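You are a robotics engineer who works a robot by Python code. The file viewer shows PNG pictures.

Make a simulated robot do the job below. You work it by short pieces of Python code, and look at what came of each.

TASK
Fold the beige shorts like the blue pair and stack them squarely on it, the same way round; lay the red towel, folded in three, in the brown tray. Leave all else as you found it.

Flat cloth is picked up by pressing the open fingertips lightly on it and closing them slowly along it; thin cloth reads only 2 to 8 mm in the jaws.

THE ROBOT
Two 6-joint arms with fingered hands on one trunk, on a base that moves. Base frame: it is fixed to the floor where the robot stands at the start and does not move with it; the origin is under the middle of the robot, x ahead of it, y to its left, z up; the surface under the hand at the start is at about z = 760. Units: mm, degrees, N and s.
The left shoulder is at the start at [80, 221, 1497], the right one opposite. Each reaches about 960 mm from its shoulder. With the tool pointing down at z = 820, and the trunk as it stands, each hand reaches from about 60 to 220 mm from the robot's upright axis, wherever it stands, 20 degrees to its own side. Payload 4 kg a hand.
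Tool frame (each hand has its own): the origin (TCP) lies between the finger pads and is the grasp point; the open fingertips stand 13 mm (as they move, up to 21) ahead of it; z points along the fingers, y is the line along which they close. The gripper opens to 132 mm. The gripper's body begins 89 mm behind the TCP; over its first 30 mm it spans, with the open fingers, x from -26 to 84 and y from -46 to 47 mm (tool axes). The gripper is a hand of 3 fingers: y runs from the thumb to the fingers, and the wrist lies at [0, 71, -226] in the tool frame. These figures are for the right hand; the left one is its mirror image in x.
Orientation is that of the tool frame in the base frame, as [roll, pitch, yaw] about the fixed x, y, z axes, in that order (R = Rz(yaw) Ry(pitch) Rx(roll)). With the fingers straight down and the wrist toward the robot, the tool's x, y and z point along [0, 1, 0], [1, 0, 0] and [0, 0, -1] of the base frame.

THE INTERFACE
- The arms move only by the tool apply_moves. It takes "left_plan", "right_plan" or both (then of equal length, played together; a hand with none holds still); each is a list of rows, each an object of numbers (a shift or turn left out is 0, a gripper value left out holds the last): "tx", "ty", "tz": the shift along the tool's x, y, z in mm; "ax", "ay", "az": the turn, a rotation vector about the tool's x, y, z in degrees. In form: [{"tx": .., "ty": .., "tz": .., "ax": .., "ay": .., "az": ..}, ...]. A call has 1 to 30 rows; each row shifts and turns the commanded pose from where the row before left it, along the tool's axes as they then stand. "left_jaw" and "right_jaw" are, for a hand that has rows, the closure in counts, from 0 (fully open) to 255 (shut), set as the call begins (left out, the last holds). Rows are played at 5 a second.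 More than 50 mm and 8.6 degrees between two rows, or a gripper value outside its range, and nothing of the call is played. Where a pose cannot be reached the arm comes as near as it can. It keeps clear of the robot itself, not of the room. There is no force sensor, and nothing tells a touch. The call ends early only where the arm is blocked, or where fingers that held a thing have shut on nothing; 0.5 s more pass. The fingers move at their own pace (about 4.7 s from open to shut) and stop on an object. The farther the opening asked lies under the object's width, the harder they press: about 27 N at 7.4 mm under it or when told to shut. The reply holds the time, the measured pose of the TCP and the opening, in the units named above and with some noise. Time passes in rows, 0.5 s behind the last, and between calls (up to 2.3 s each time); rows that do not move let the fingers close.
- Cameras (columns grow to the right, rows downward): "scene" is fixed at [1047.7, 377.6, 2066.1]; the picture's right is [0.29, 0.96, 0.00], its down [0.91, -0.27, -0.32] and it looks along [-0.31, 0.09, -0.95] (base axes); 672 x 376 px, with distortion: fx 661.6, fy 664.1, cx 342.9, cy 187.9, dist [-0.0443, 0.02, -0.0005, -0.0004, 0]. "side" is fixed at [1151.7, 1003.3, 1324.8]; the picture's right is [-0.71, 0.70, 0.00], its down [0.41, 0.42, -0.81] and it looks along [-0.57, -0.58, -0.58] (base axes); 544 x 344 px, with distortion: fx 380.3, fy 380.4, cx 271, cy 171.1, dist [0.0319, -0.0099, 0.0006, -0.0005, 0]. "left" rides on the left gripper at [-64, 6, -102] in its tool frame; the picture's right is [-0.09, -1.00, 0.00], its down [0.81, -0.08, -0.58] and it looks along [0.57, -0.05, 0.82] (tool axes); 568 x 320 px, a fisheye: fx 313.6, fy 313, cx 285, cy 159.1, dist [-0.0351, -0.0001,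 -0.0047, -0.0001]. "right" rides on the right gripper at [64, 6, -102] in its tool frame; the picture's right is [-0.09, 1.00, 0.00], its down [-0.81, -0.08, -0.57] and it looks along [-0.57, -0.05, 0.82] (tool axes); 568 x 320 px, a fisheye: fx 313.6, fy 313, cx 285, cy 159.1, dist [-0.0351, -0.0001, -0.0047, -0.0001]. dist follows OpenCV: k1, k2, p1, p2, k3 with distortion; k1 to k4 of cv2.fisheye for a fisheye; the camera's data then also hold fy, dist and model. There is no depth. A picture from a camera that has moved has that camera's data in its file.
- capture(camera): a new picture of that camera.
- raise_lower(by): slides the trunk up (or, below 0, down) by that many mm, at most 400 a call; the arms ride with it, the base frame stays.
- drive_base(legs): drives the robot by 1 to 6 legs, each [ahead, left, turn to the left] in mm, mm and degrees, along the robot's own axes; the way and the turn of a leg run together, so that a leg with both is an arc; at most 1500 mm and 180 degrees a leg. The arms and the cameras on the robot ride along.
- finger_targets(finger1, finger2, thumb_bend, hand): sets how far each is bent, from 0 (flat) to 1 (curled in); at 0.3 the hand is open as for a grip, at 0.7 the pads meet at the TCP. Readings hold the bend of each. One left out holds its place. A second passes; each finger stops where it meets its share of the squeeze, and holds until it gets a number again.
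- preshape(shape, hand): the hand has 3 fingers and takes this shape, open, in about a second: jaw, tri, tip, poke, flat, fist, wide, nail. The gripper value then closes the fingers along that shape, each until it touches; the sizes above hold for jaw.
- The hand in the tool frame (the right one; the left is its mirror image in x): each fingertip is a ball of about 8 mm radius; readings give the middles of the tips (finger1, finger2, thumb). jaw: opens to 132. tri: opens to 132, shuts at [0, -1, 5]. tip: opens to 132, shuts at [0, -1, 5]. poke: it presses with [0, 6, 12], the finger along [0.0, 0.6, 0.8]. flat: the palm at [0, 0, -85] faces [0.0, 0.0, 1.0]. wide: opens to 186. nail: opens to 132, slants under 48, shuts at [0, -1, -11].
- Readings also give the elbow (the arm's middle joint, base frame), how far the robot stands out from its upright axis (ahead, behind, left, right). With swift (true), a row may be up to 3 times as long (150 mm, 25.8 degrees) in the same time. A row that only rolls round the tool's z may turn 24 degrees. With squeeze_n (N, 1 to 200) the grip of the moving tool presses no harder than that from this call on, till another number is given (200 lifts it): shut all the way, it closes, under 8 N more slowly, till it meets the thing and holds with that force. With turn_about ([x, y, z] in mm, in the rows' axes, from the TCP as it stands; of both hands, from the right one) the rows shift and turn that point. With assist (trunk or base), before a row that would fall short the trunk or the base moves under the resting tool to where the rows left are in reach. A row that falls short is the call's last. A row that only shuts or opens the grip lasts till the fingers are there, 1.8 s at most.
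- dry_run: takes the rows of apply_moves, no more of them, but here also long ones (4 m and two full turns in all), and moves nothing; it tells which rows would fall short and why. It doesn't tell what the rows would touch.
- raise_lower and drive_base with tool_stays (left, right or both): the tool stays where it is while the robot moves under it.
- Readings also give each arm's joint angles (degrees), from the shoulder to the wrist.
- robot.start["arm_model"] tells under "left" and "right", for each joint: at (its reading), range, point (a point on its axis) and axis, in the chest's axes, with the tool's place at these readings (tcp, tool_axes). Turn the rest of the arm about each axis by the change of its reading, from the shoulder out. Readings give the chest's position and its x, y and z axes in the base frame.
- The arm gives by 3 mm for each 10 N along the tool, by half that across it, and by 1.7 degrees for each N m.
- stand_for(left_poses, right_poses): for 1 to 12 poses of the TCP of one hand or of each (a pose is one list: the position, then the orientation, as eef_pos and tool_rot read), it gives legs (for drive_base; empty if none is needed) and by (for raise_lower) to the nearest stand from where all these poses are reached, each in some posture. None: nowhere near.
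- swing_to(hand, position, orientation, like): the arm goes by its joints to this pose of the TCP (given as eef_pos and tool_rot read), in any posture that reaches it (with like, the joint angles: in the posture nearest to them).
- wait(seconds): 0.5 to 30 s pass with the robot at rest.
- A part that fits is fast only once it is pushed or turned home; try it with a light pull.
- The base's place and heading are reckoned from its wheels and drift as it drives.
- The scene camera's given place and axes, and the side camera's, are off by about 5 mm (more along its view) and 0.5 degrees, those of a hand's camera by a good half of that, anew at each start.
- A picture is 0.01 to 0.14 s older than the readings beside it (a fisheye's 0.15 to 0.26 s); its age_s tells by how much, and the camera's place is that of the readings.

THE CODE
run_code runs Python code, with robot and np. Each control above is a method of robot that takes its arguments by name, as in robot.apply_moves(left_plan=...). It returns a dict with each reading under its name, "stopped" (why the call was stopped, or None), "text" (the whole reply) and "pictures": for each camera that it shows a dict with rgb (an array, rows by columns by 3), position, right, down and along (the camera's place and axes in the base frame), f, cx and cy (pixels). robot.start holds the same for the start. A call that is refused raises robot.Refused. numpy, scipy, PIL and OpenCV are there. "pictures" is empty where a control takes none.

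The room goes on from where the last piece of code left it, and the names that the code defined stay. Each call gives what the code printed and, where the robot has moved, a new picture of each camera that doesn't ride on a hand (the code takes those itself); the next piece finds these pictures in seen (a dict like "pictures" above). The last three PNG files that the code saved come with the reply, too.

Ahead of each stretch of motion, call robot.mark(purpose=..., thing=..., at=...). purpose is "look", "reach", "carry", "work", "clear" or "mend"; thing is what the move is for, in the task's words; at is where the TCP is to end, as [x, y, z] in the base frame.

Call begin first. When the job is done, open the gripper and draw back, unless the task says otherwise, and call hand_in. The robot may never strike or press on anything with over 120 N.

Request:
begin()

```text
The code runs in /workdir/runs/start0.
time: 0.0
left_eef_pos: [728.1, 221.7, 965.5]
left_tool_rot: [151.5, 0.1, 90.1]
left_finger_gap: 132.0
left_shape: jaw
left_bend: [0.3, 0.3, 0.3]
left_fingertips: [[-12.7, 74.0, 5.3], [11.8, 73.6, 4.7], [0.3, -75.6, 4.4]]
left_joint angles: [0.0, 36.7, 0.0, 56.6, 0.0, -104.5, 0.0]
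left_elbow: [335.0, 221.0, 1219.0]
right_eef_pos: [560.5, 90.3, 947.1]
right_tool_rot: [180.0, 0.1, 90.0]
right_finger_gap: 132.0
right_shape: jaw
right_bend: [0.3, 0.3, 0.3]
right_fingertips: [[11.8, 74.2, 5.7], [-12.4, 74.8, 4.6], [0.3, -74.7, 3.7]]
right_joint angles: [-29.6, 46.2, 0.0, 35.2, 20.5, -115.8, 32.8]
right_elbow: [338.0, -74.0, 1264.1]
trunk travel left (down, up): [-749.0, 91.0]
robot x, y, heading: [-0.6, -1.3, 0.1]
stands out: [810.0, 290.0, 290.0, 320.0]
chest position: [5.3, 1.3, 1496.5]
chest axes: [[1.0, 0.0, -0.0035], [0.0, 1.0, -0.0009], [0.0035, 0.0009, 1.0]]
at 0 s; pictures: scene, side
```

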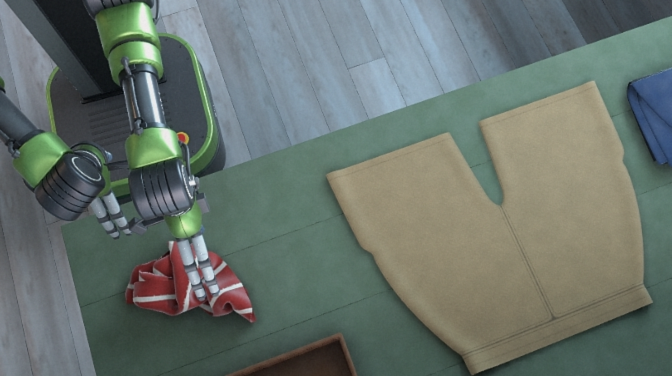

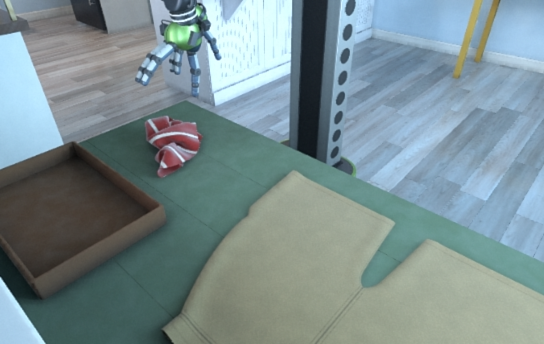

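```python
import cv2, json
from PIL import Image
print(robot.start.keys())
for k,v in robot.start.items():
    if k not in ('pictures','text'): print(k, v)
P={}
for c in ['scene','side','left','right']:
    r=robot.capture(camera=c)
    p=r['pictures'][c]
    P[c]=p
    print(c,{k:(v if k!='rgb' else v.shape) for k,v in p.items()})
def save(img,name,s=2):
    im=Image.fromarray(np.asarray(img).astype(np.uint8))
    if s!=1: im=im.resize((int(im.width*s),int(im.height*s)),Image.LANCZOS)
    im.save(name)
save(P['scene']['rgb'],'scene.png',2.5)
save(P['left']['rgb'],'left.png',2)
save(P['right']['rgb'],'right.png',2)
```

```text
dict_keys(['stopped', 'text', 'time', 'left_eef_pos', 'left_tool_rot', 'left_finger_gap', 'left_shape', 'left_bend', 'left_fingertips', 'left_joint angles', 'left_elbow', 'right_eef_pos', 'right_tool_rot', 'right_finger_gap', 'right_shape', 'right_bend', 'right_fingertips', 'right_joint angles', 'right_elbow', 'trunk travel left (down, up)', 'robot x, y, heading', 'stands out', 'chest position', 'chest axes', 'pictures', 'arm_model'])
stopped None
time 0.0
left_eef_pos [728.1, 221.7, 965.5]
left_tool_rot [151.5, 0.1, 90.1]
left_finger_gap 132.0
left_shape jaw
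left_bend [0.3, 0.3, 0.3]
left_fingertips [[-12.7, 74.0, 5.3], [11.8, 73.6, 4.7], [0.3, -75.6, 4.4]]
left_joint angles [0.0, 36.7, 0.0, 56.6, 0.0, -104.5, 0.0]
left_elbow [335.0, 221.0, 1219.0]
right_eef_pos [560.5, 90.3, 947.1]
right_tool_rot [180.0, 0.1, 90.0]
right_finger_gap 132.0
right_shape jaw
right_bend [0.3, 0.3, 0.3]
right_fingertips [[11.8, 74.2, 5.7], [-12.4, 74.8, 4.6], [0.3, -74.7, 3.7]]
right_joint angles [-29.6, 46.2, 0.0, 35.2, 20.5, -115.8, 32.8]
right_elbow [338.0, -74.0, 1264.1]
trunk travel left (down, up) [-749.0, 91.0]
robot x, y, heading [-0.6, -1.3, 0.1]
stands out [810.0, 290.0, 290.0, 320.0]
chest position [5.3, 1.3, 1496.5]
chest axes [[1.0, 0.0, -0.0035], [0.0, 1.0, -0.0009], [0.0035, 0.0009, 1.0]]
arm_model {'left': {'at': [0.0, 36.7, 0.0, 56.57, 0.01, -104.52, 0.02], 'range': [[-107.0, 107.0], [-66.0, 124.0], [0.0, 0.0], [2.0, 147.0], [-164.0, 164.0], [-115.0, 115.0], [-172.0, 172.0]], 'point': [[74.3, 219.4, 104.2], [74.7, 219.5, 0.6], [142.2, 219.6, -89.4], [330.2, 219.7, -276.5], [441.7, 219.8, -307.7], [673.9, 219.8, -293.7], [660.5, 219.8, -362.4]], 'axis': [[-0.0035, -0.0009, 1.0], [0.0, -1.0, -0.0009], [0.0, 0.0, 0.0], [0.0, -1.0, -0.0009], [-0.9982, 0.0, -0.0605], [0.0, -1.0, -0.0007], [0.1917, -0.0007, 0.9815]], 'slides': [False, False, False, False, False, False, False], 'tcp': [721.2, 220.0, -525.3], 'tool_axes': [[-0.0004, 1.0, 0.0008], [0.875, -0.0001, 0.484], [0.484, 0.0009, -0.875]]}, 'right': {'at': [-29.55, 46.16, 0.0, 35.15, 20.54, -115.78, 32.8], 'range': [[-107.0, 107.0], [-66.0, 124.0], [0.0, 0.0], [2.0, 147.0], [-164.0, 164.0], [-115.0, 115.0], [-172.0, 172.0]], 'point': [[74.3, -222.3, 103.8], [74.7, -222.2, 0.2], [145.6, -182.1, -77.4], [333.7, -75.6, -231.1], [423.0, -25.0, -284.8], [623.1, 88.4, -319.2], [578.4, 88.4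, -373.1]], 'axis': [[0.0035, 0.0009, -1.0], [0.4932, -0.8699, 0.001], [0.0, 0.0, 0.0], [0.4932, -0.8699, 0.001], [0.8604, 0.4877, -0.1477], [0.4169, -0.8404, -0.3462], [-0.638, 0.0007, -0.7701]], 'slides': [False, False, False, False, False, False, False], 'tcp': [553.8, 88.6, -545.2], 'tool_axes': [[0.0002, 1.0, 0.0007], [1.0, -0.0002, 0.0063], [0.0063, 0.0007, -1.0]]}}
scene {'position': array([1047.7,  377.6, 2066.1]), 'right': array([0.2898, 0.9571, 0.    ]), 'down': array([ 0.9053, -0.2741, -0.3244]), 'along': array([-0.3105,  0.094 , -0.9459]), 'f': 661.6, 'cx': 342.9, 'cy': 187.9, 'fy': 664.1, 'dist': array([-0.0443,  0.02  , -0.0005, -0.0004,  0.    ]), 'model': 'radial', 'age_s': 0.026, 'rgb': (376, 672, 3)}
side {'position': array([1151.7, 1003.3, 1324.8]), 'right': array([-0.7123,  0.7018,  0.    ]), 'down': array([ 0.4102,  0.4163, -0.8114]), 'along': array([-0.5695, -0.578 , -0.5844]), 'f': 380.3, 'cx': 271.0, 'cy': 171.1, 'fy': 380.4, 'dist': array([ 0.0319, -0.0099,  0.0006, -0.0005,  0.    ]), 'model': 'radial', 'age_s': 0.045, 'rgb': (344, 544, 3)}
left {'position': array([ 685.1,  157.2, 1058.6]), 'right': array([-0.8748, -0.0927, -0.4755]), 'down': array([-0.3412,  0.8146,  0.4691]), 'along': array([ 0.3439,  0.5726, -0.7442]), 'f': 313.6, 'cx': 285.0, 'cy': 159.1, 'fy': 313.0, 'dist': array([-0.0351, -0.0001, -0.0047, -0.0001]), 'model': 'fisheye', 'age_s': 0.243, 'rgb': (320, 568, 3)}
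right {'position': array([ 566.2,  154.7, 1048. ]), 'right': array([ 0.9957, -0.0932, -0.001 ]), 'down': array([-0.0756, -0.8144,  0.5753]), 'along': array([-0.0544, -0.5727, -0.8179]), 'f': 313.6, 'cx': 285.0, 'cy': 159.1, 'fy': 313.0, 'dist': array([-0.0351, -0.0001, -0.0047, -0.0001]), 'model': 'fisheye', 'age_s': 0.212, 'rgb': (320, 568, 3)}
at 0 s; pictures: scene.png, left.png, right.png
```

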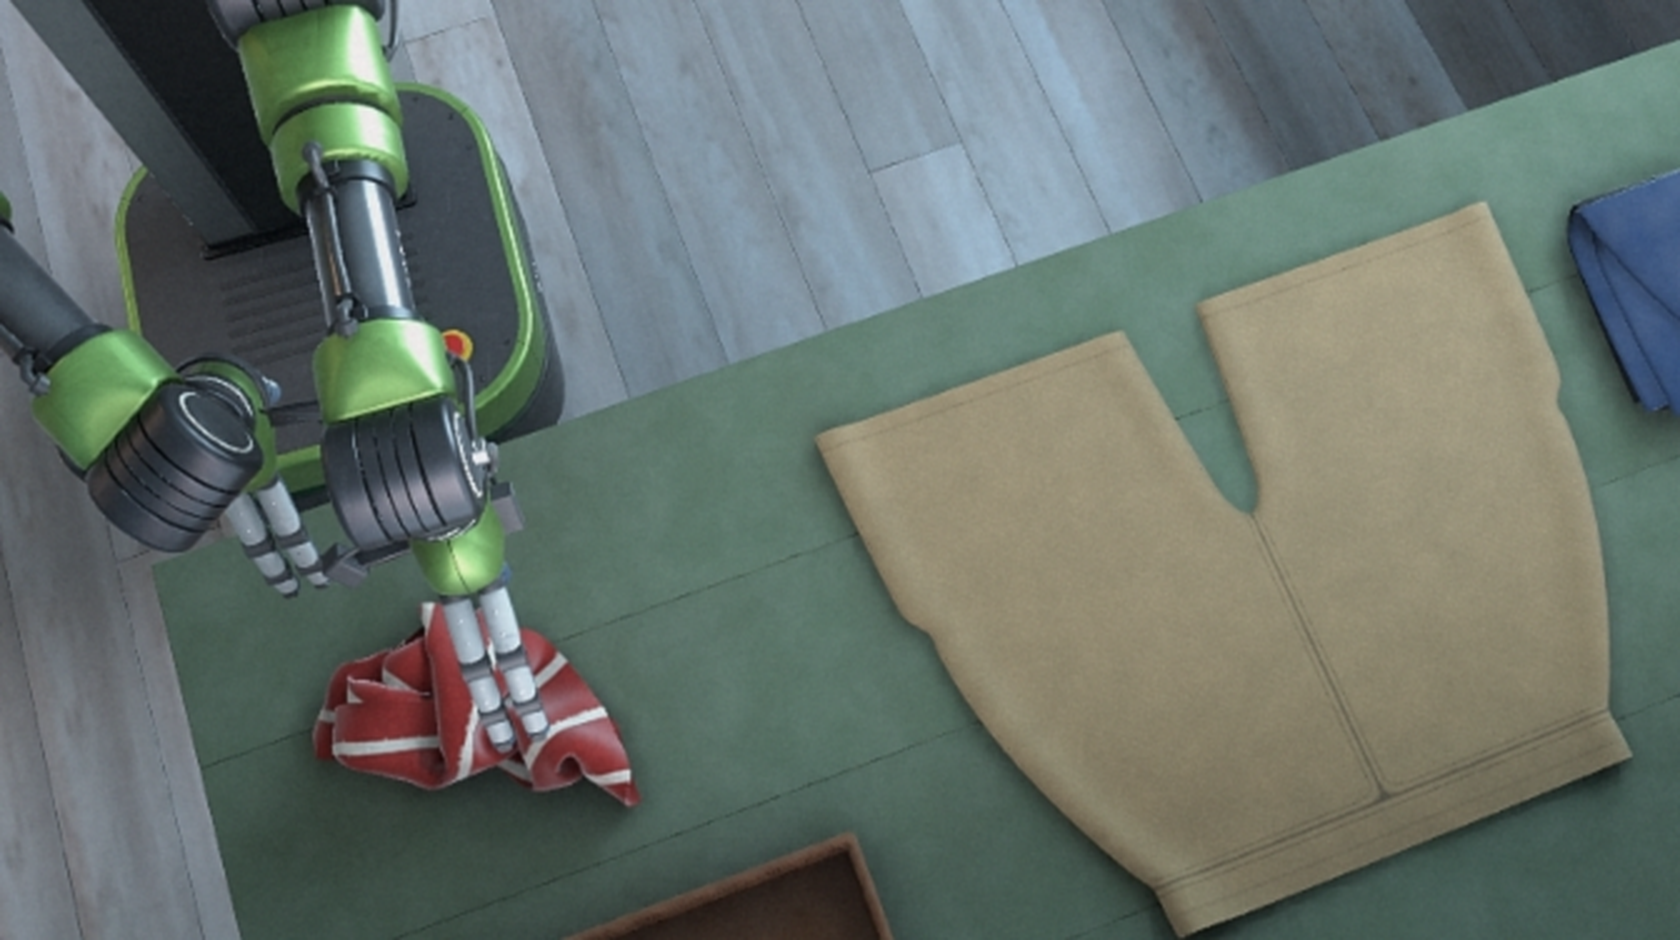

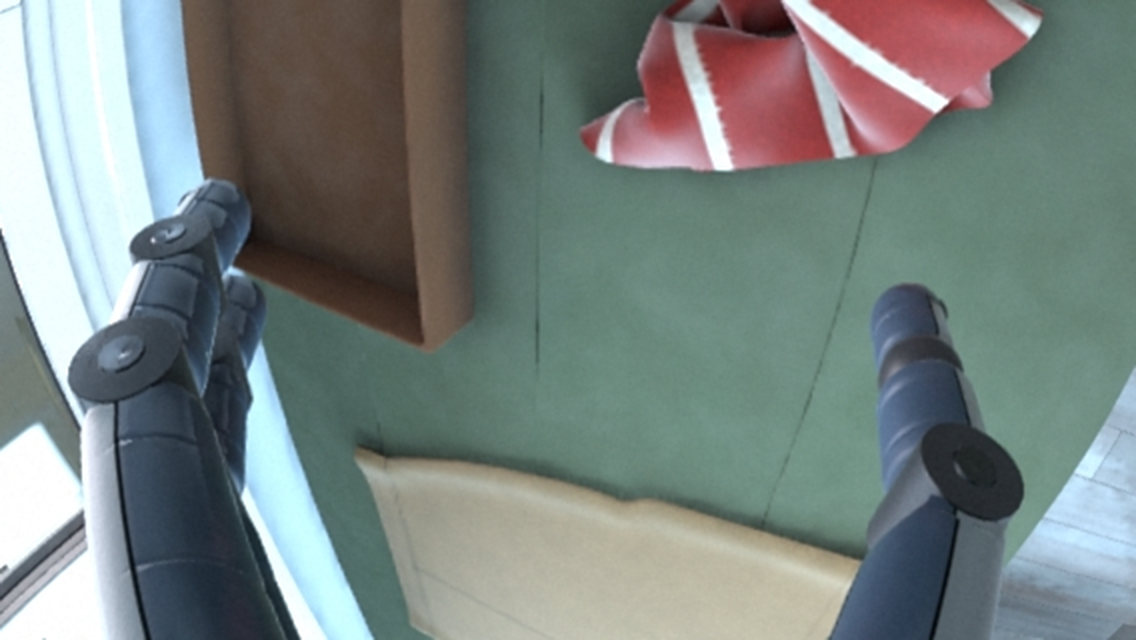

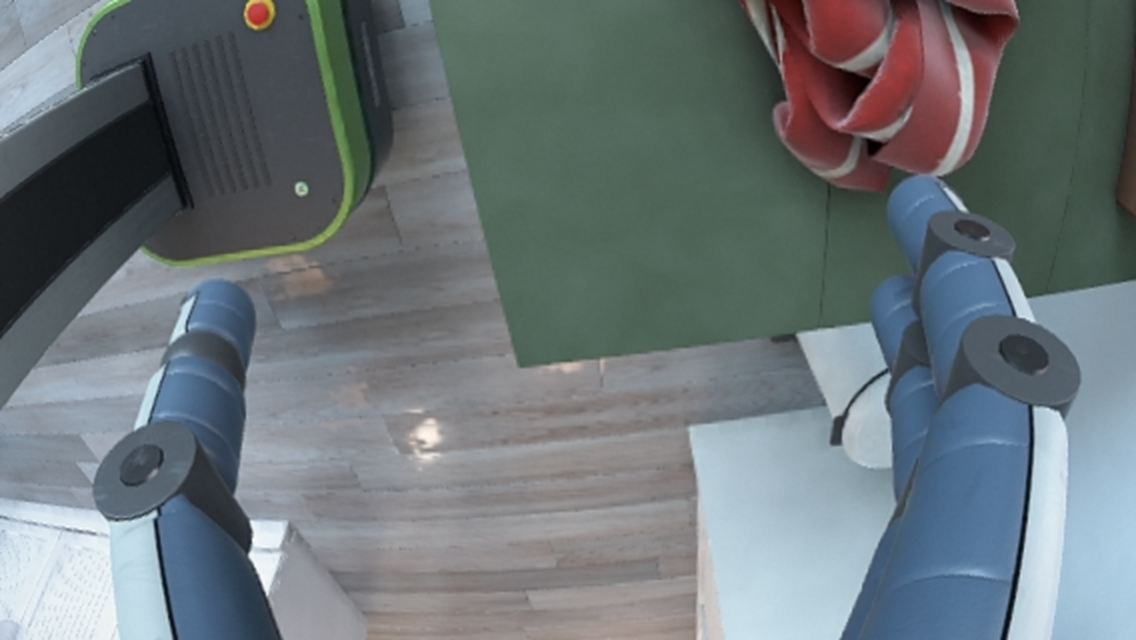

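```python
from scipy.spatial.transform import Rotation as Rot
def proj(p,X):
    X=np.asarray(X,float); sh=X.shape[:-1]; X=X.reshape(-1,3)-p['position']
    x=X@p['right']; y=X@p['down']; z=X@p['along']
    d=p['dist']
    if p['model']=='fisheye':
        r=np.hypot(x,y); th=np.arctan2(r,z)
        td=th*(1+d[0]*th**2+d[1]*th**4+d[2]*th**6+d[3]*th**8)
        s=td/np.maximum(r,1e-9); u=x*s; v=y*s
        bad=th>1.45
    else:
        bad=z<=1
        z=np.where(bad,1,z)
        a=x/z;b=y/z;r2=a*a+b*b
        k=1+d[0]*r2+d[1]*r2**2+d[4]*r2**3
        u=a*k+2*d[2]*a*b+d[3]*(r2+2*a*a); v=b*k+d[2]*(r2+2*b*b)+2*d[3]*a*b
        bad|=r2>1.5
    o=np.stack([p['f']*u+p['cx'],p['fy']*v+p['cy']],-1)
    o[bad]=-1000
    return o.reshape(sh+(2,))
def ray(p,uv):
    K=np.array([[p['f'],0,p['cx']],[0,p['fy'],p['cy']],[0,0,1]])
    uv=np.array(uv,float).reshape(-1,1,2)
    if p['model']=='fisheye': n=cv2.fisheye.undistortPoints(uv,K,np.array(p['dist'],float))
    else: n=cv2.undistortPoints(uv,K,np.array(p['dist'],float))
    n=n.reshape(-1,2)
    D=n[:,:1]*p['right']+n[:,1:]*p['down']+p['along']
    return D/np.linalg.norm(D,axis=1,keepdims=True)
def bp(p,uv,z=760):
    D=ray(p,uv); t=(z-p['position'][2])/D[:,2]
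    return (p['position']+D*t[:,None]).squeeze()
def tri(obs):
    A=np.zeros((3,3));b=np.zeros(3);L=[]
    for p,uv in obs:
        d=ray(p,uv)[0];M=np.eye(3)-np.outer(d,d);A+=M;b+=M@p['position'];L.append((M,p['position']))
    X=np.linalg.solve(A,b)
    return X,[round(float(np.linalg.norm(M@(X-o))),1) for M,o in L]
def ortho(p,x0,x1,y0,y1,z=760,s=1.0,grid=100,name=None):
    # up = +x, left = +y (as the robot sees it)
    xs=x1-np.arange(int((x1-x0)*s))/s; ys=y1-np.arange(int((y1-y0)*s))/s
    X,Y=np.meshgrid(xs,ys,indexing='ij')
    uv=proj(p,np.stack([X,Y,np.full_like(X,z)],-1)).astype(np.float32)
    im=cv2.remap(np.ascontiguousarray(p['rgb']),uv[...,0],uv[...,1],cv2.INTER_CUBIC)
    if grid:
        ov=im.copy()
        for x in range(int(np.ceil(x0/grid)*grid),int(x1)+1,grid):
            r=int(round((x1-x)*s)); cv2.line(ov,(0,r),(im.shape[1],r),(255,255,0),1)
        for y in range(int(np.ceil(y0/grid)*grid),int(y1)+1,grid):
            c=int(round((y1-y)*s)); cv2.line(ov,(c,0),(c,im.shape[0]),(255,255,0),1)
        im=cv2.addWeighted(im,0.75,ov,0.25,0)
        for x in range(int(np.ceil(x0/grid)*grid),int(x1)+1,grid):
            r=int(round((x1-x)*s)); cv2.putText(im,str(x),(2,r-2),0,0.4,(255,255,0),1)
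        for y in range(int(np.ceil(y0/grid)*grid),int(y1)+1,grid):
            c=int(round((y1-y)*s)); cv2.putText(im,str(y),(c+2,12),0,0.4,(255,255,0),1)
    if name: Image.fromarray(im).save(name)
    return im
ortho(P['scene'],300,1400,-200,1400,name='o1.png')
ortho(P['side'],300,1400,-200,1400,name='o2.png')
save(P['side']['rgb'],'side.png',3)
```

```text
at 0 s; pictures: o1.png, o2.png, side.png
```

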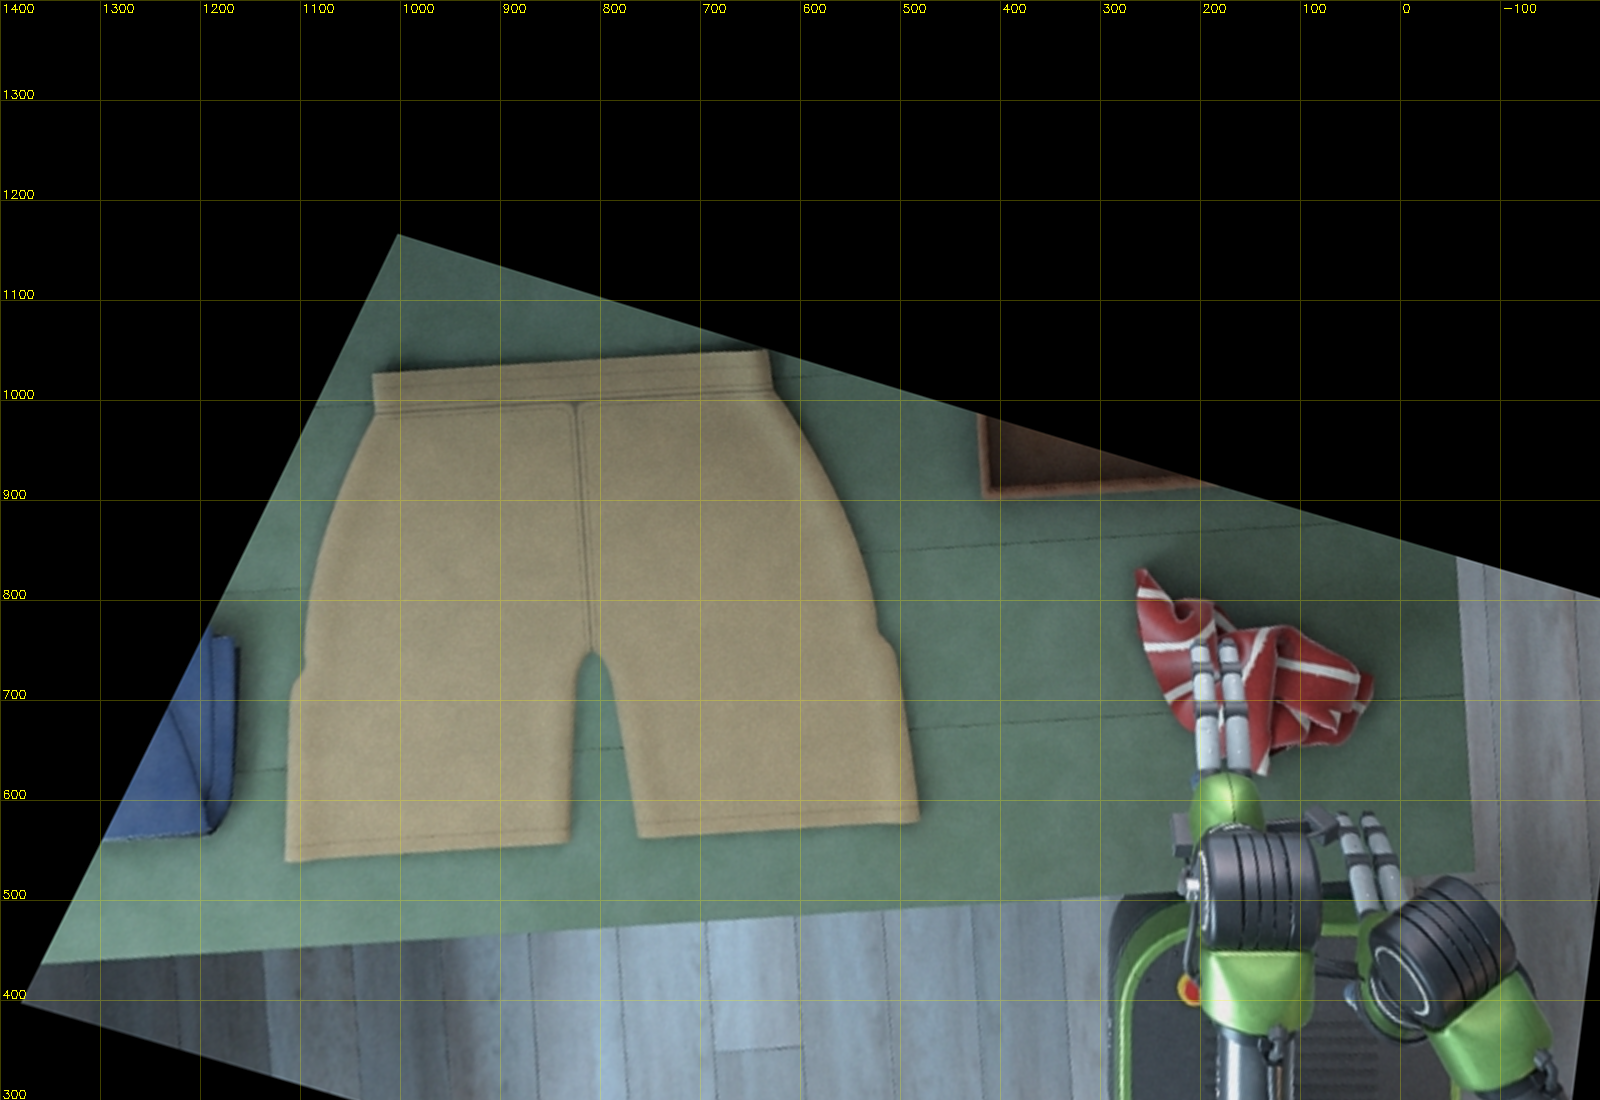

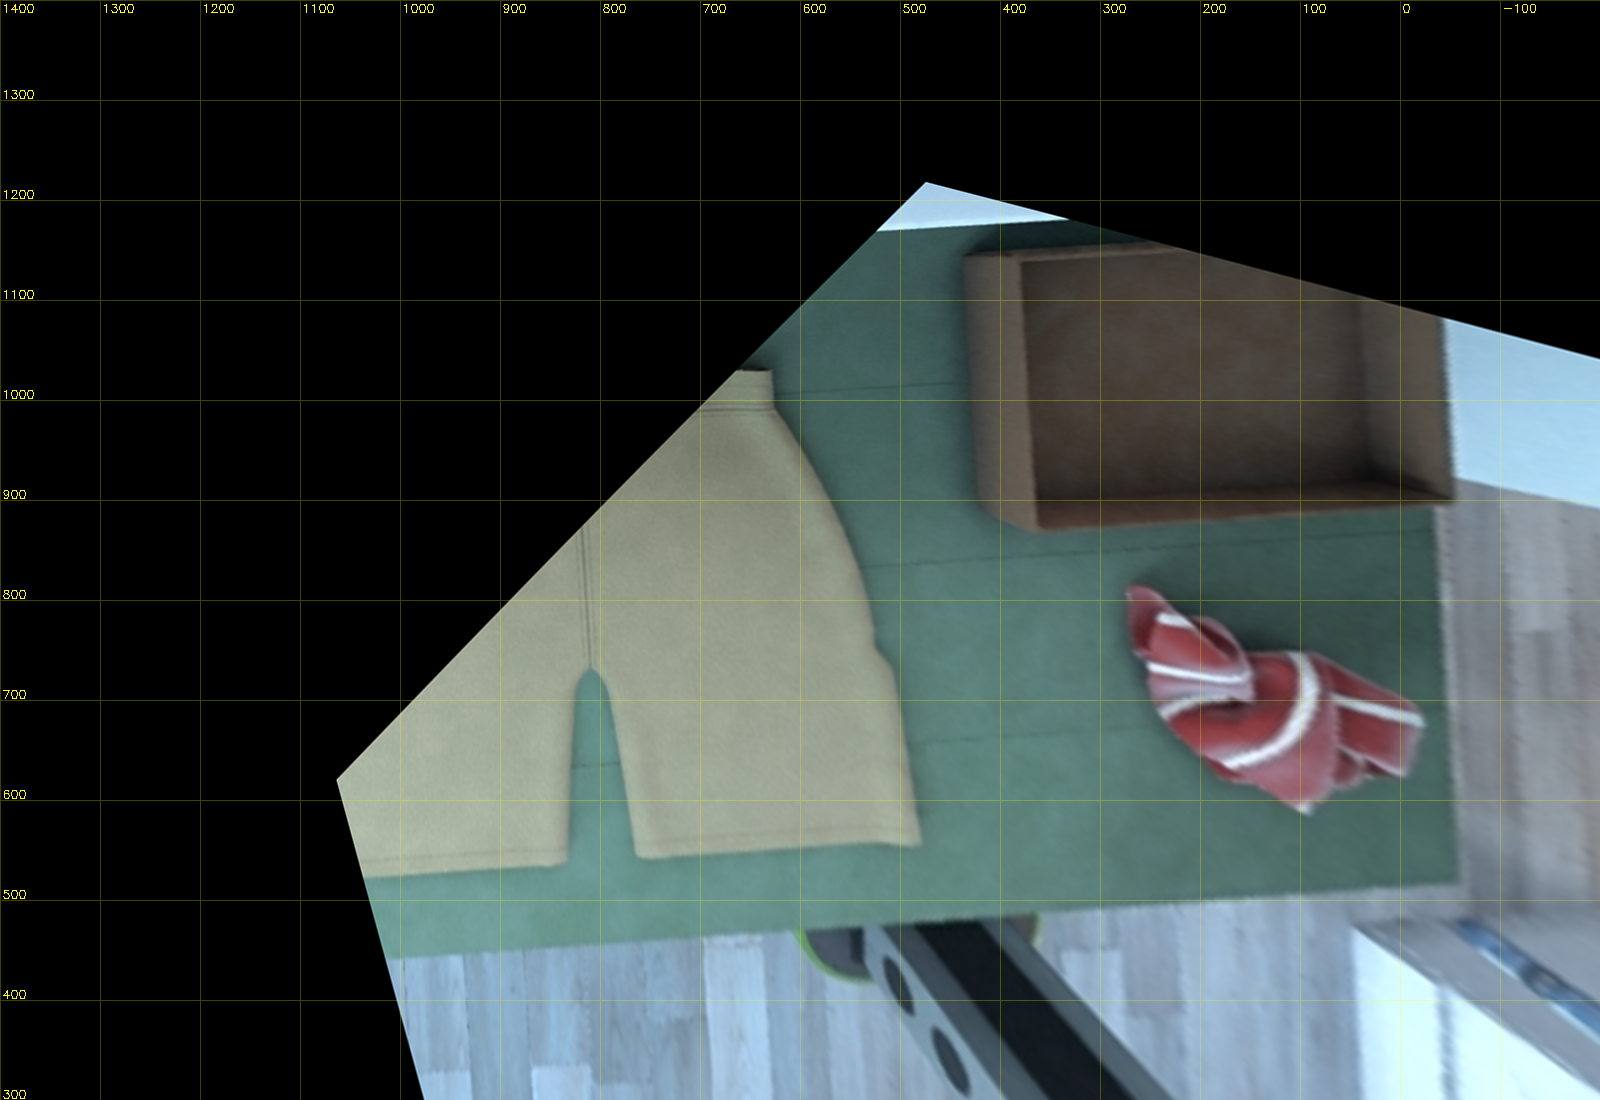

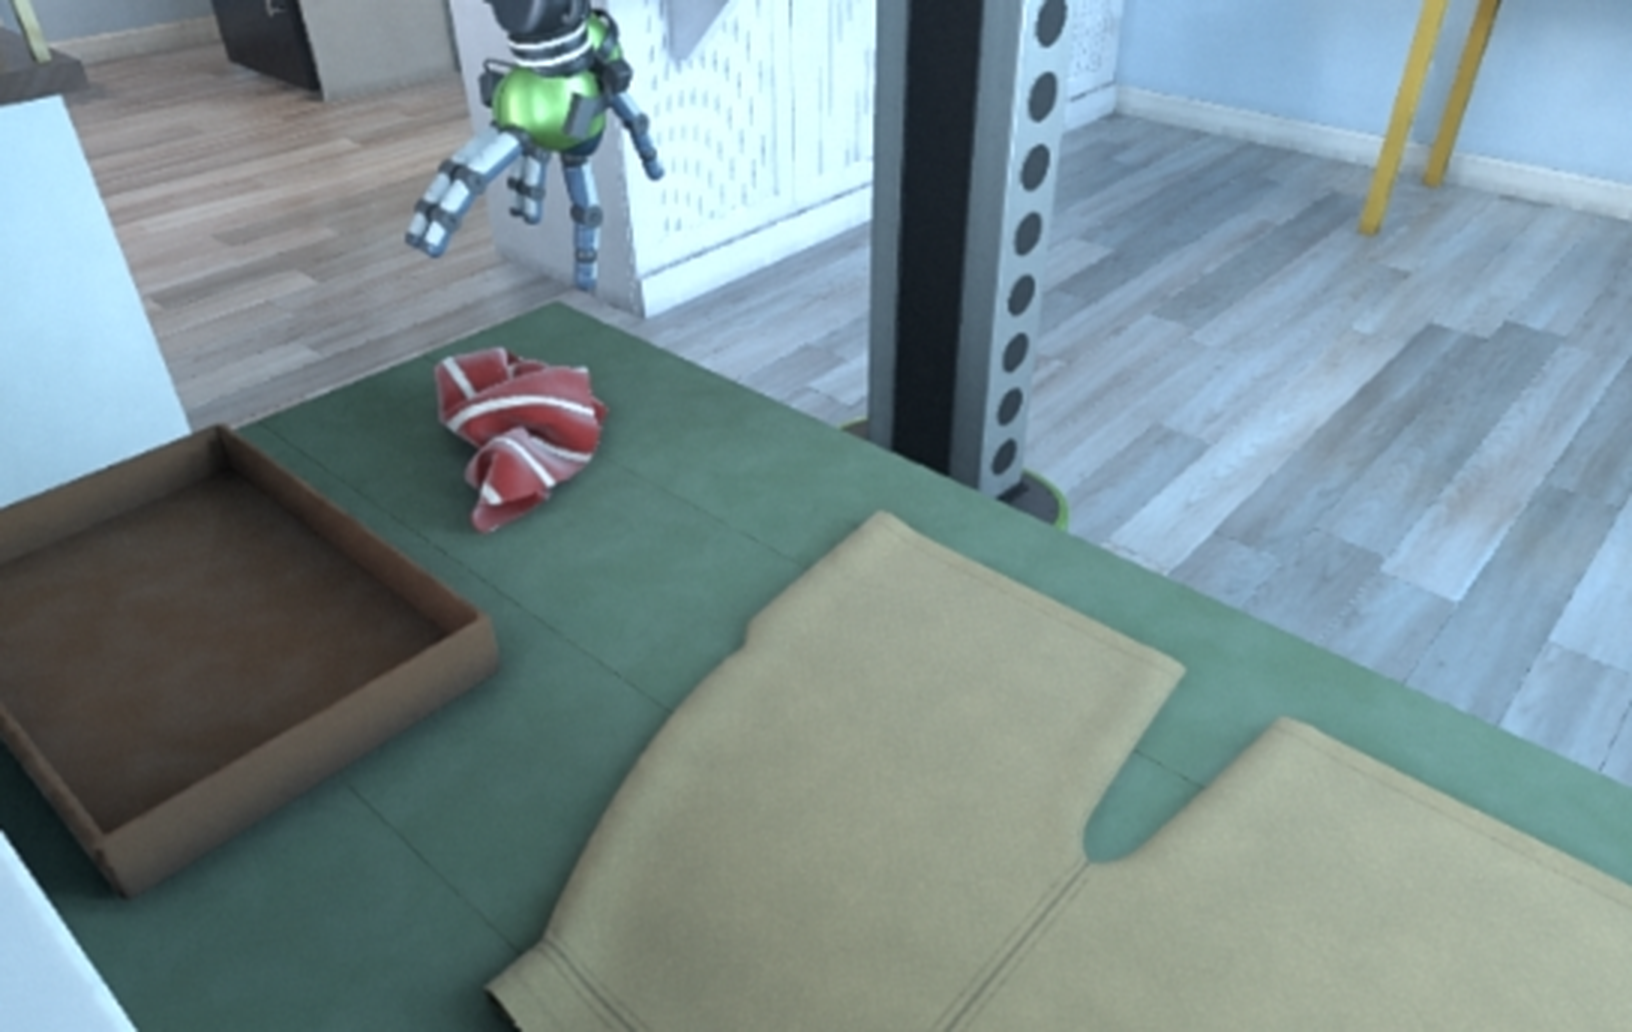

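```python
ortho(P['left'],300,1400,-200,1400,name='o1.png')
ortho(P['right'],300,1400,-400,600,name='o2.png')
def crop(p,u0,u1,v0,v1,s,name):
    im=np.asarray(p['rgb'])[v0:v1,u0:u1]
    im=cv2.resize(im,None,fx=s,fy=s,interpolation=cv2.INTER_CUBIC)
    Image.fromarray(im).save(name)
def avg(c,n=6):
    ps=[robot.capture(camera=c)['pictures'][c] for i in range(n)]
    p=dict(ps[-1]); p['rgb']=np.clip(np.mean([q['rgb'].astype(float) for q in ps],0)+0.5,0,255).astype(np.uint8)
    for k in ('position','right','down','along'): p[k]=np.mean([q[k] for q in ps],0)
    return p
S0=avg('scene');D0=avg('side');L0=avg('left');R0=avg('right')
crop(S0,592,672,50,180,8,'c.png')
```

```text
at 0 s; pictures: o1.png, o2.png, c.png
```

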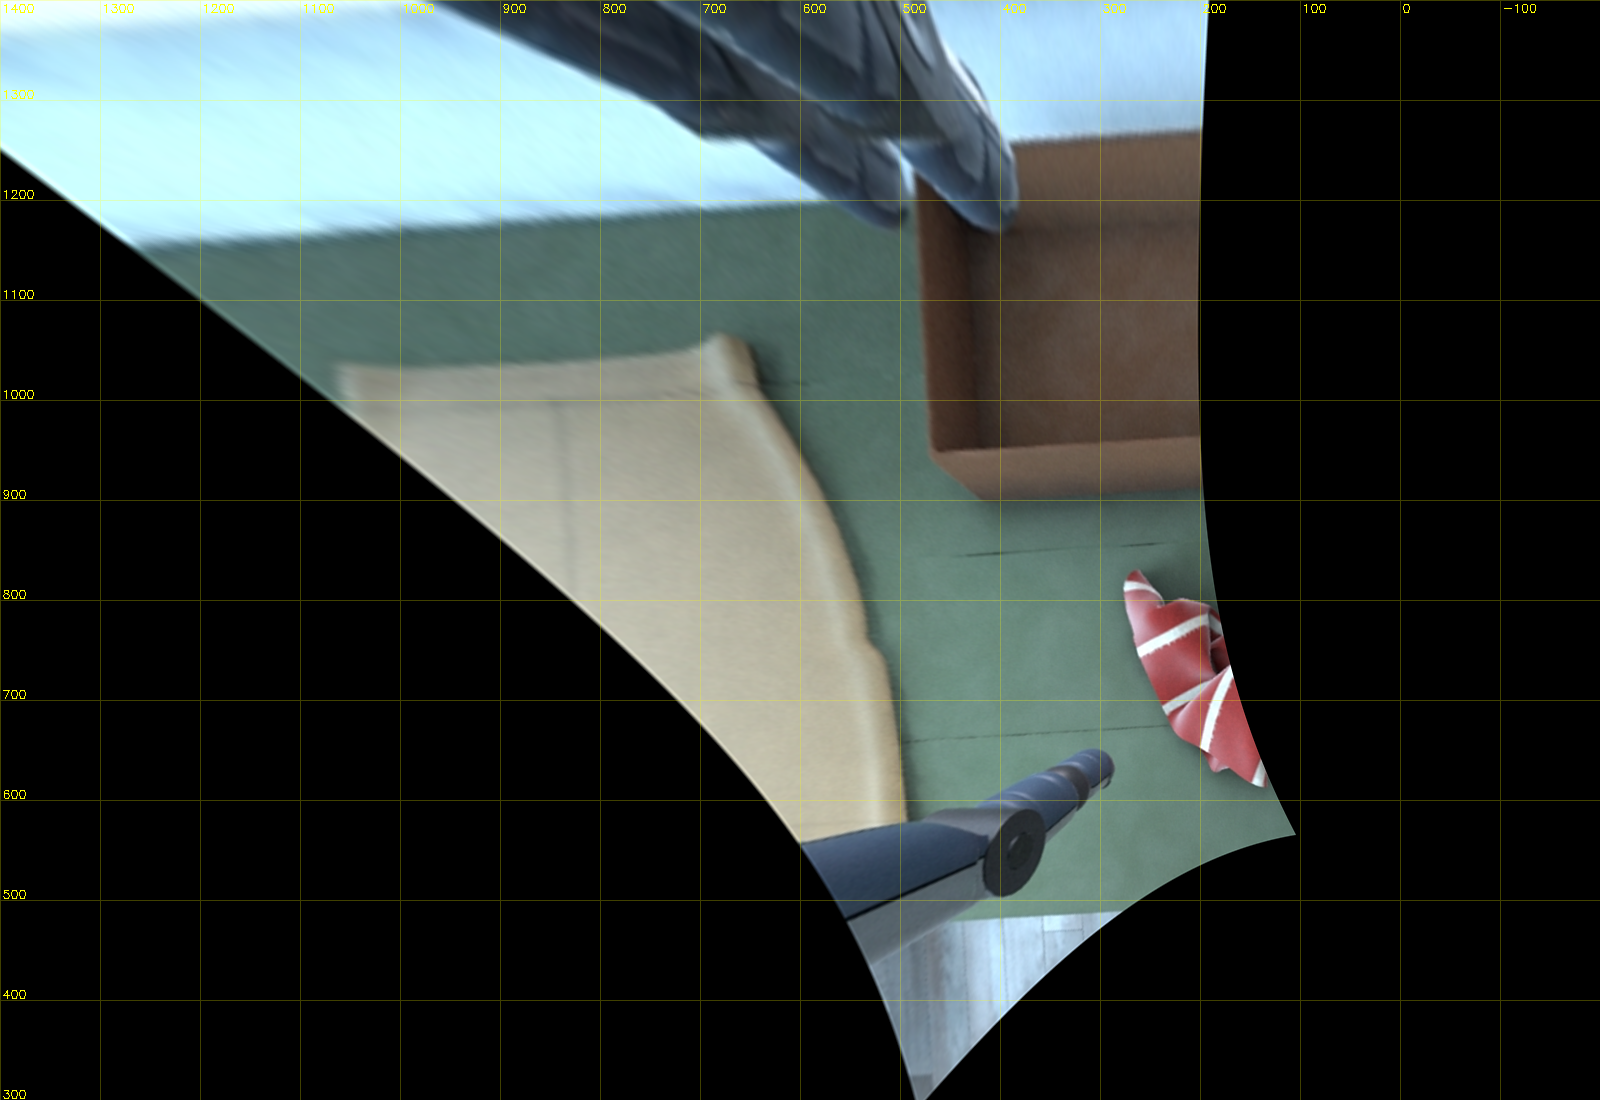

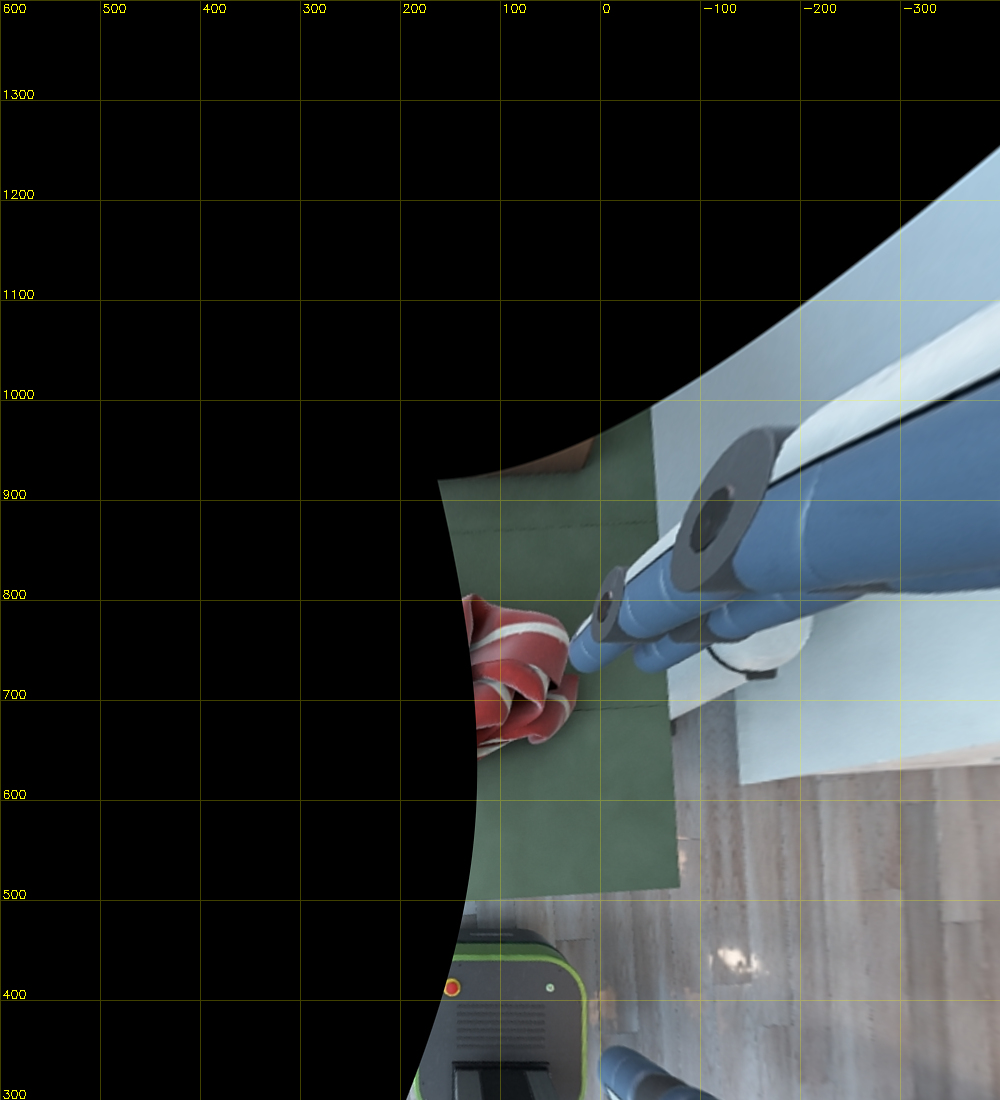

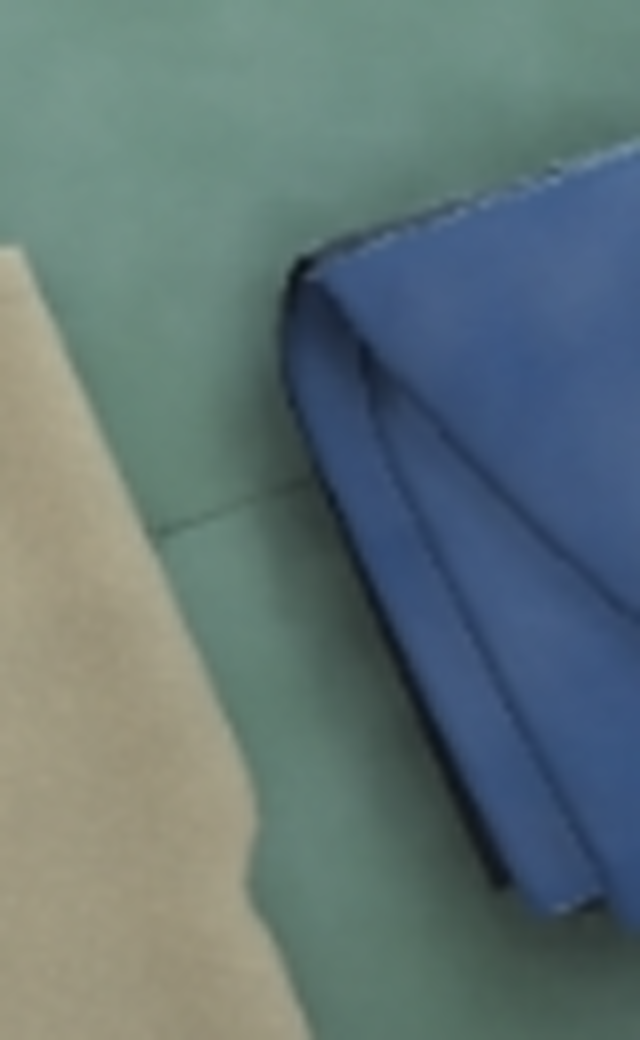

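```python
AM=robot.start['arm_model']
def rodr(a,t):
    K=np.array([[0,-a[2],a[1]],[a[2],0,-a[0]],[-a[1],a[0],0]])
    return np.eye(3)+np.sin(t)*K+(1-np.cos(t))*K@K
JI=[0,1,3,4,5,6]
ARM={}
for h in ('left','right'):
    m=AM[h]; ax=np.array(m['axis'],float)[JI]; ax/=np.linalg.norm(ax,axis=1,keepdims=True)
    R0_=np.array(m['tool_axes']).T; U,_,Vt=np.linalg.svd(R0_); R0_=U@Vt
    ARM[h]=dict(q0=np.array(m['at'])[JI],rng=np.array(m['range'])[JI],pt=np.array(m['point'])[JI],ax=ax,tcp=np.array(m['tcp']),R=R0_)
def fk(h,q):
    A=ARM[h];R=np.eye(3);t=np.zeros(3);pts=[];axs=[]
    for i in range(6):
        pts.append(R@A['pt'][i]+t);axs.append(R@A['ax'][i])
        Ri=rodr(A['ax'][i],np.radians(q[i]-A['q0'][i]))
        t=t+R@(A['pt'][i]-Ri@A['pt'][i]);R=R@Ri
    return R@A['tcp']+t,R@A['R'],np.array(pts),np.array(axs)
def ik(h,p,R,q,it=40):
    q=np.array(q,float);rg=ARM[h]['rng']
    for k in range(it):
        pp,RR,pts,axs=fk(h,q)
        e=np.r_[p-pp,200*Rot.from_matrix(R@RR.T).as_rotvec()]
        if np.linalg.norm(e)<0.2: break
        J=np.vstack([np.cross(axs,pp-pts).T,200*axs.T])
        dq=np.degrees(J.T@np.linalg.solve(J@J.T+25*np.eye(6),e))
        dq*=min(1,25/np.abs(dq).max())
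        q=np.clip(q+dq,rg[:,0],rg[:,1])
    return q,np.linalg.norm(e)
for h in ('left','right'):
    p,R,pts,axs=fk(h,ARM[h]['q0'])
    print(h,'wrist in tool',R.T@(pts[4]-p),'j7 axis in tool',R.T@axs[5],'j7 pt',R.T@(pts[5]-p))
    p,R,pts,axs=fk(h,[0,90,0,0,0,0]); print(np.round(p),np.round(R,2),np.round(pts))
def Rz(a): return rodr([0,0,1],np.radians(a))
def Rx(a): return rodr([1,0,0],np.radians(a))
def Ry(a): return rodr([0,1,0],np.radians(a))
def rpy2R(r): return Rot.from_euler('xyz',r,degrees=True).as_matrix()
def R2rpy(R): return Rot.from_matrix(R).as_euler('xyz',degrees=True)
RD=np.array([[0,1,0],[1,0,0],[0,0,-1.]]).T
def ori(phi,tilt=0,lean=0):
    # phi: heading of tool y (thumb->fingers); tilt: tool z tips toward +y tool; lean: tool z tips toward +x tool
    return Rz(phi)@RD@Rx(-tilt)@Ry(lean)
print(R2rpy(ori(0,28.5)))
ortho(S0,450,1150,400,1350,s=1.6,grid=50,name='o1.png')
import time
```

```text
left wrist in tool [ 7.14219432e-03  7.07111172e+01 -2.25556707e+02] j7 axis in tool [ 3.11552738e-05  6.42792334e-01 -7.66040478e-01] j7 pt [-4.40417723e-02  2.57326419e+01 -1.71926639e+02]
[1010.  219.   95.] [[-0.   -0.65  0.76]
 [ 1.   -0.   -0.  ]
 [ 0.    0.76  0.65]] [[ 74. 219. 104.]
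 [ 75. 220.   1.]
 [450. 219.  40.]
 [559. 220.   2.]
 [792. 220.   3.]
 [862. 219.   3.]]
right wrist in tool [-2.79538332e-02  7.07224194e+01 -2.25559014e+02] j7 axis in tool [ 3.42631326e-05 -6.42807289e-01  7.66027929e-01] j7 pt [-7.45582902e-02  2.56837479e+01 -1.71941704e+02]
[1010. -222.   94.] [[ 0.   -0.65  0.76]
 [ 1.   -0.   -0.  ]
 [ 0.    0.76  0.65]] [[  74. -222.  104.]
 [  75. -222.    0.]
 [ 450. -222.   40.]
 [ 559. -222.    2.]
 [ 792. -222.    3.]
 [ 862. -222.    3.]]
[151.5   0.   90. ]
at 0 s; pictures: o1.png
```

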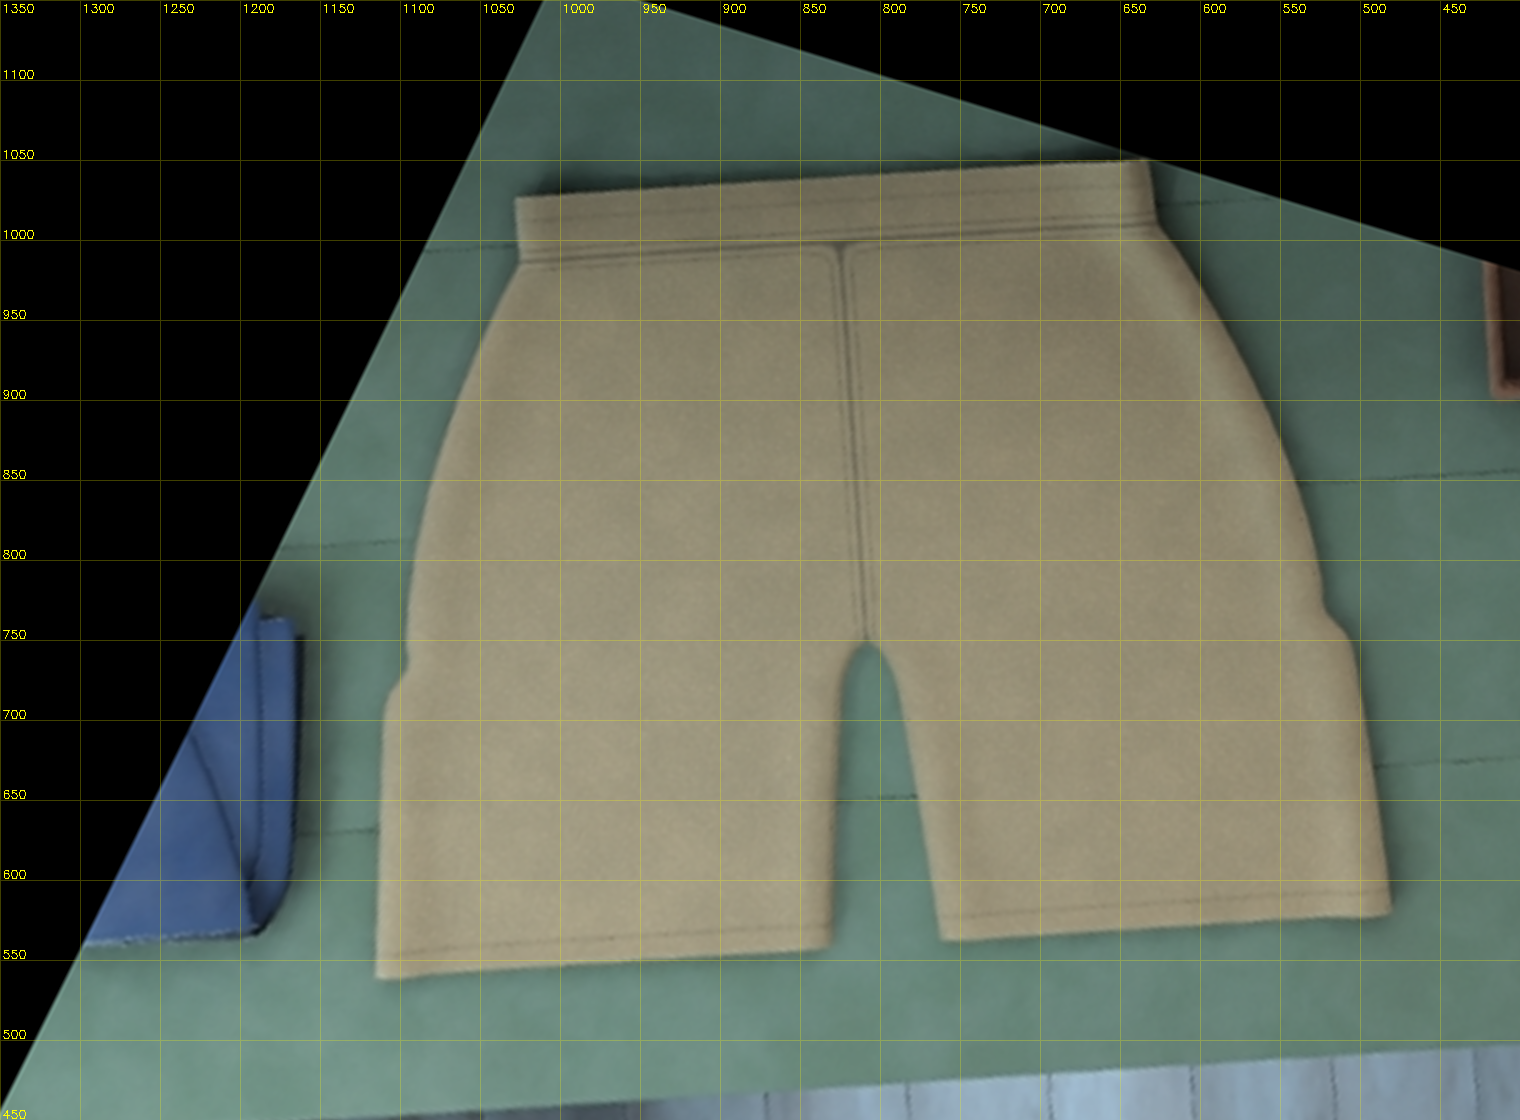

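```python
def segd(a,b,c,d):
    u=b-a;v=d-c;w=a-c;A=u@u+1e-9;B=u@v;C=v@v+1e-9;D=u@w;E=v@w;den=A*C-B*B
    s=np.clip((B*E-C*D)/den,0,1) if den>1e-6 else 0
    t=np.clip((B*s+E)/C,0,1); s=np.clip((B*t-D)/A,0,1)
    return np.linalg.norm(w+s*u-t*v)
def caps(h,q):
    p,R,pts,axs=fk(h,q); sx=1 if h=='right' else -1
    palm=p+R@np.array([0,0,-105.]); cam=p+R@np.array([sx*70,6,-105.])
    return [(pts[1],pts[2],62),(pts[2],pts[4],55),(pts[4]-axs[4]*25,pts[4]+axs[4]*25,68),(pts[4],palm,50),(palm,cam,28),(palm,p+R@np.array([0,0,-25.]),42)]
def clear(ql,qr):
    return min(segd(a,b,c,d)-r-s for a,b,r in caps('left',ql) for c,d,s in caps('right',qr))
def to_chest(st,p,R):
    bx,by,th,cz=st; Rb=Rz(th); c=np.array([bx,by,cz])+Rb@np.array([5.5,1.5,0])
    return Rb.T@(np.array(p)-c),Rb.T@R
# analytic-ish IK: elbow solution + both wrist branches
def ik_all(h,p,R):
    A=ARM[h]; w=p+R@np.array([0,70.7,-225.6]); sh=A['pt'][1]; d=w-sh
    yaw=np.degrees(np.arctan2(d[1],d[0])); r=np.hypot(d[0],d[1]); L=np.linalg.norm(d)
    l1,l2=376.9,344.1
    if L>l1+l2-1 or L<215: return [],L
    el=np.degrees(np.arctan2(d[2],r)); a=np.degrees(np.arccos((l1*l1+L*L-l2*l2)/(2*l1*L))); b=180-np.degrees(np.arccos((l1*l1+l2*l2-L*L)/(2*l1*l2)))
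    q1=yaw if h=='left' else -yaw; q2=el-a+84.02; q4=b+12.1
    _,R0,pts,axs=fk(h,[q1,q2,q4,0,0,0])
    M=R@R0.T; a5,a6,a7=axs[3:]
    B=np.array([a5,a6,np.cross(a5,a6)]).T; U,_,Vt=np.linalg.svd(B);B=U@Vt
    e=Rot.from_matrix(B.T@M@B).as_euler('XYX',degrees=True); s=np.sign(a7@a5)
    wr=lambda x:(x+180)%360-180
    return [np.array([q1,q2,q4,e[0],e[1],s*e[2]]),np.array([q1,q2,q4,wr(e[0]+180),-e[1],wr(s*e[2]+180)])],L
def marg(h,q):
    rg=ARM[h]['rng']; return min((q-rg[:,0]).min(),(rg[:,1]-q).min())
for h in ('left','right'):
    p,R,_,_=fk(h,ARM[h]['q0']); print(np.round(ik_all(h,p,R)[0],1),ARM[h]['q0'])
def path_q(h,st,poses,br=1):
    Q=[];Ls=[]
    for p,R in poses:
        s,L=ik_all(h,*to_chest(st,p,R)); Ls.append(L)
        if not s: return None,max(Ls)
        Q.append(s[br])
    return np.array(Q),max(Ls)
TH=3.6; U_=np.array([np.cos(np.radians(TH)),np.sin(np.radians(TH)),0]);V_=np.array([-U_[1],U_[0],0]);Z_=np.array([0,0,1.])
C0=np.array([742,808,760.])
def arc(p0,ts,k=0.85):
    a=(p0-C0)@U_; r=(p0-C0)@V_
    return [C0+a*U_+r*np.cos(t)*V_+Z_*(20+k*r*np.sin(t)) for t in ts]
ts=np.radians([0,30,60,90,120,150,180])
W0=np.array([978,1008,760.]);H0=np.array([568,1095,760.])
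import itertools
res=[]
t0=time.time()
for far in ('left','right'):
  near='right' if far=='left' else 'left'
  for bx in (170,250,330):
   for th in ((0,-15,-30,-45,-60) if far=='left' else (0,15,30,45,60)):
    for by in (range(750,1251,100) if far=='left' else range(350,851,100)):
     for cz in (1150,1250,1350):
      st=(bx,by,th,cz)
      for lw in (0,-15,-30):
        pw=[(p,ori(90+TH,40*t/np.pi,lw)) for p,t in zip(arc(W0,ts),ts)]
        Qw,Lw=path_q(far,st,pw)
        if Qw is None or Lw>712: continue
        mw=min(marg(far,q) for q in Qw)
        if mw<3: continue
        ph=[(p,ori(90+TH,40*t/np.pi,0)) for p,t in zip(arc(H0,ts),ts)]
        Qh,Lh=path_q(near,st,ph)
        if Qh is None or Lh>712: continue
        mh=min(marg(near,q) for q in Qh)
        if mh<3: continue
        c=min(clear(*((a,b) if far=='left' else (b,a))) for a,b in zip(Qw,Qh))
        res.append((round(c),far,st,lw,round(Lw),round(mw),round(Lh),round(mh)))
res.sort(key=lambda r:-r[0])
print(len(res),time.time()-t0)
for r in res[:40]: print(r)
```

```text
[[   0.    36.7   56.6 -180.   104.5  180. ]
 [   0.    36.7   56.6    0.  -104.5   -0. ]] [ 0.0000e+00  3.6700e+01  5.6570e+01  1.0000e-02 -1.0452e+02  2.0000e-02]
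[[ -29.5   46.2   35.1 -159.5  115.8 -147.2]
 [ -29.5   46.2   35.1   20.5 -115.8   32.8]] [ -29.55   46.16   35.15   20.54 -115.78   32.8 ]
0 1.466562271118164
at 0 s; pictures: none, as the robot has not moved
```

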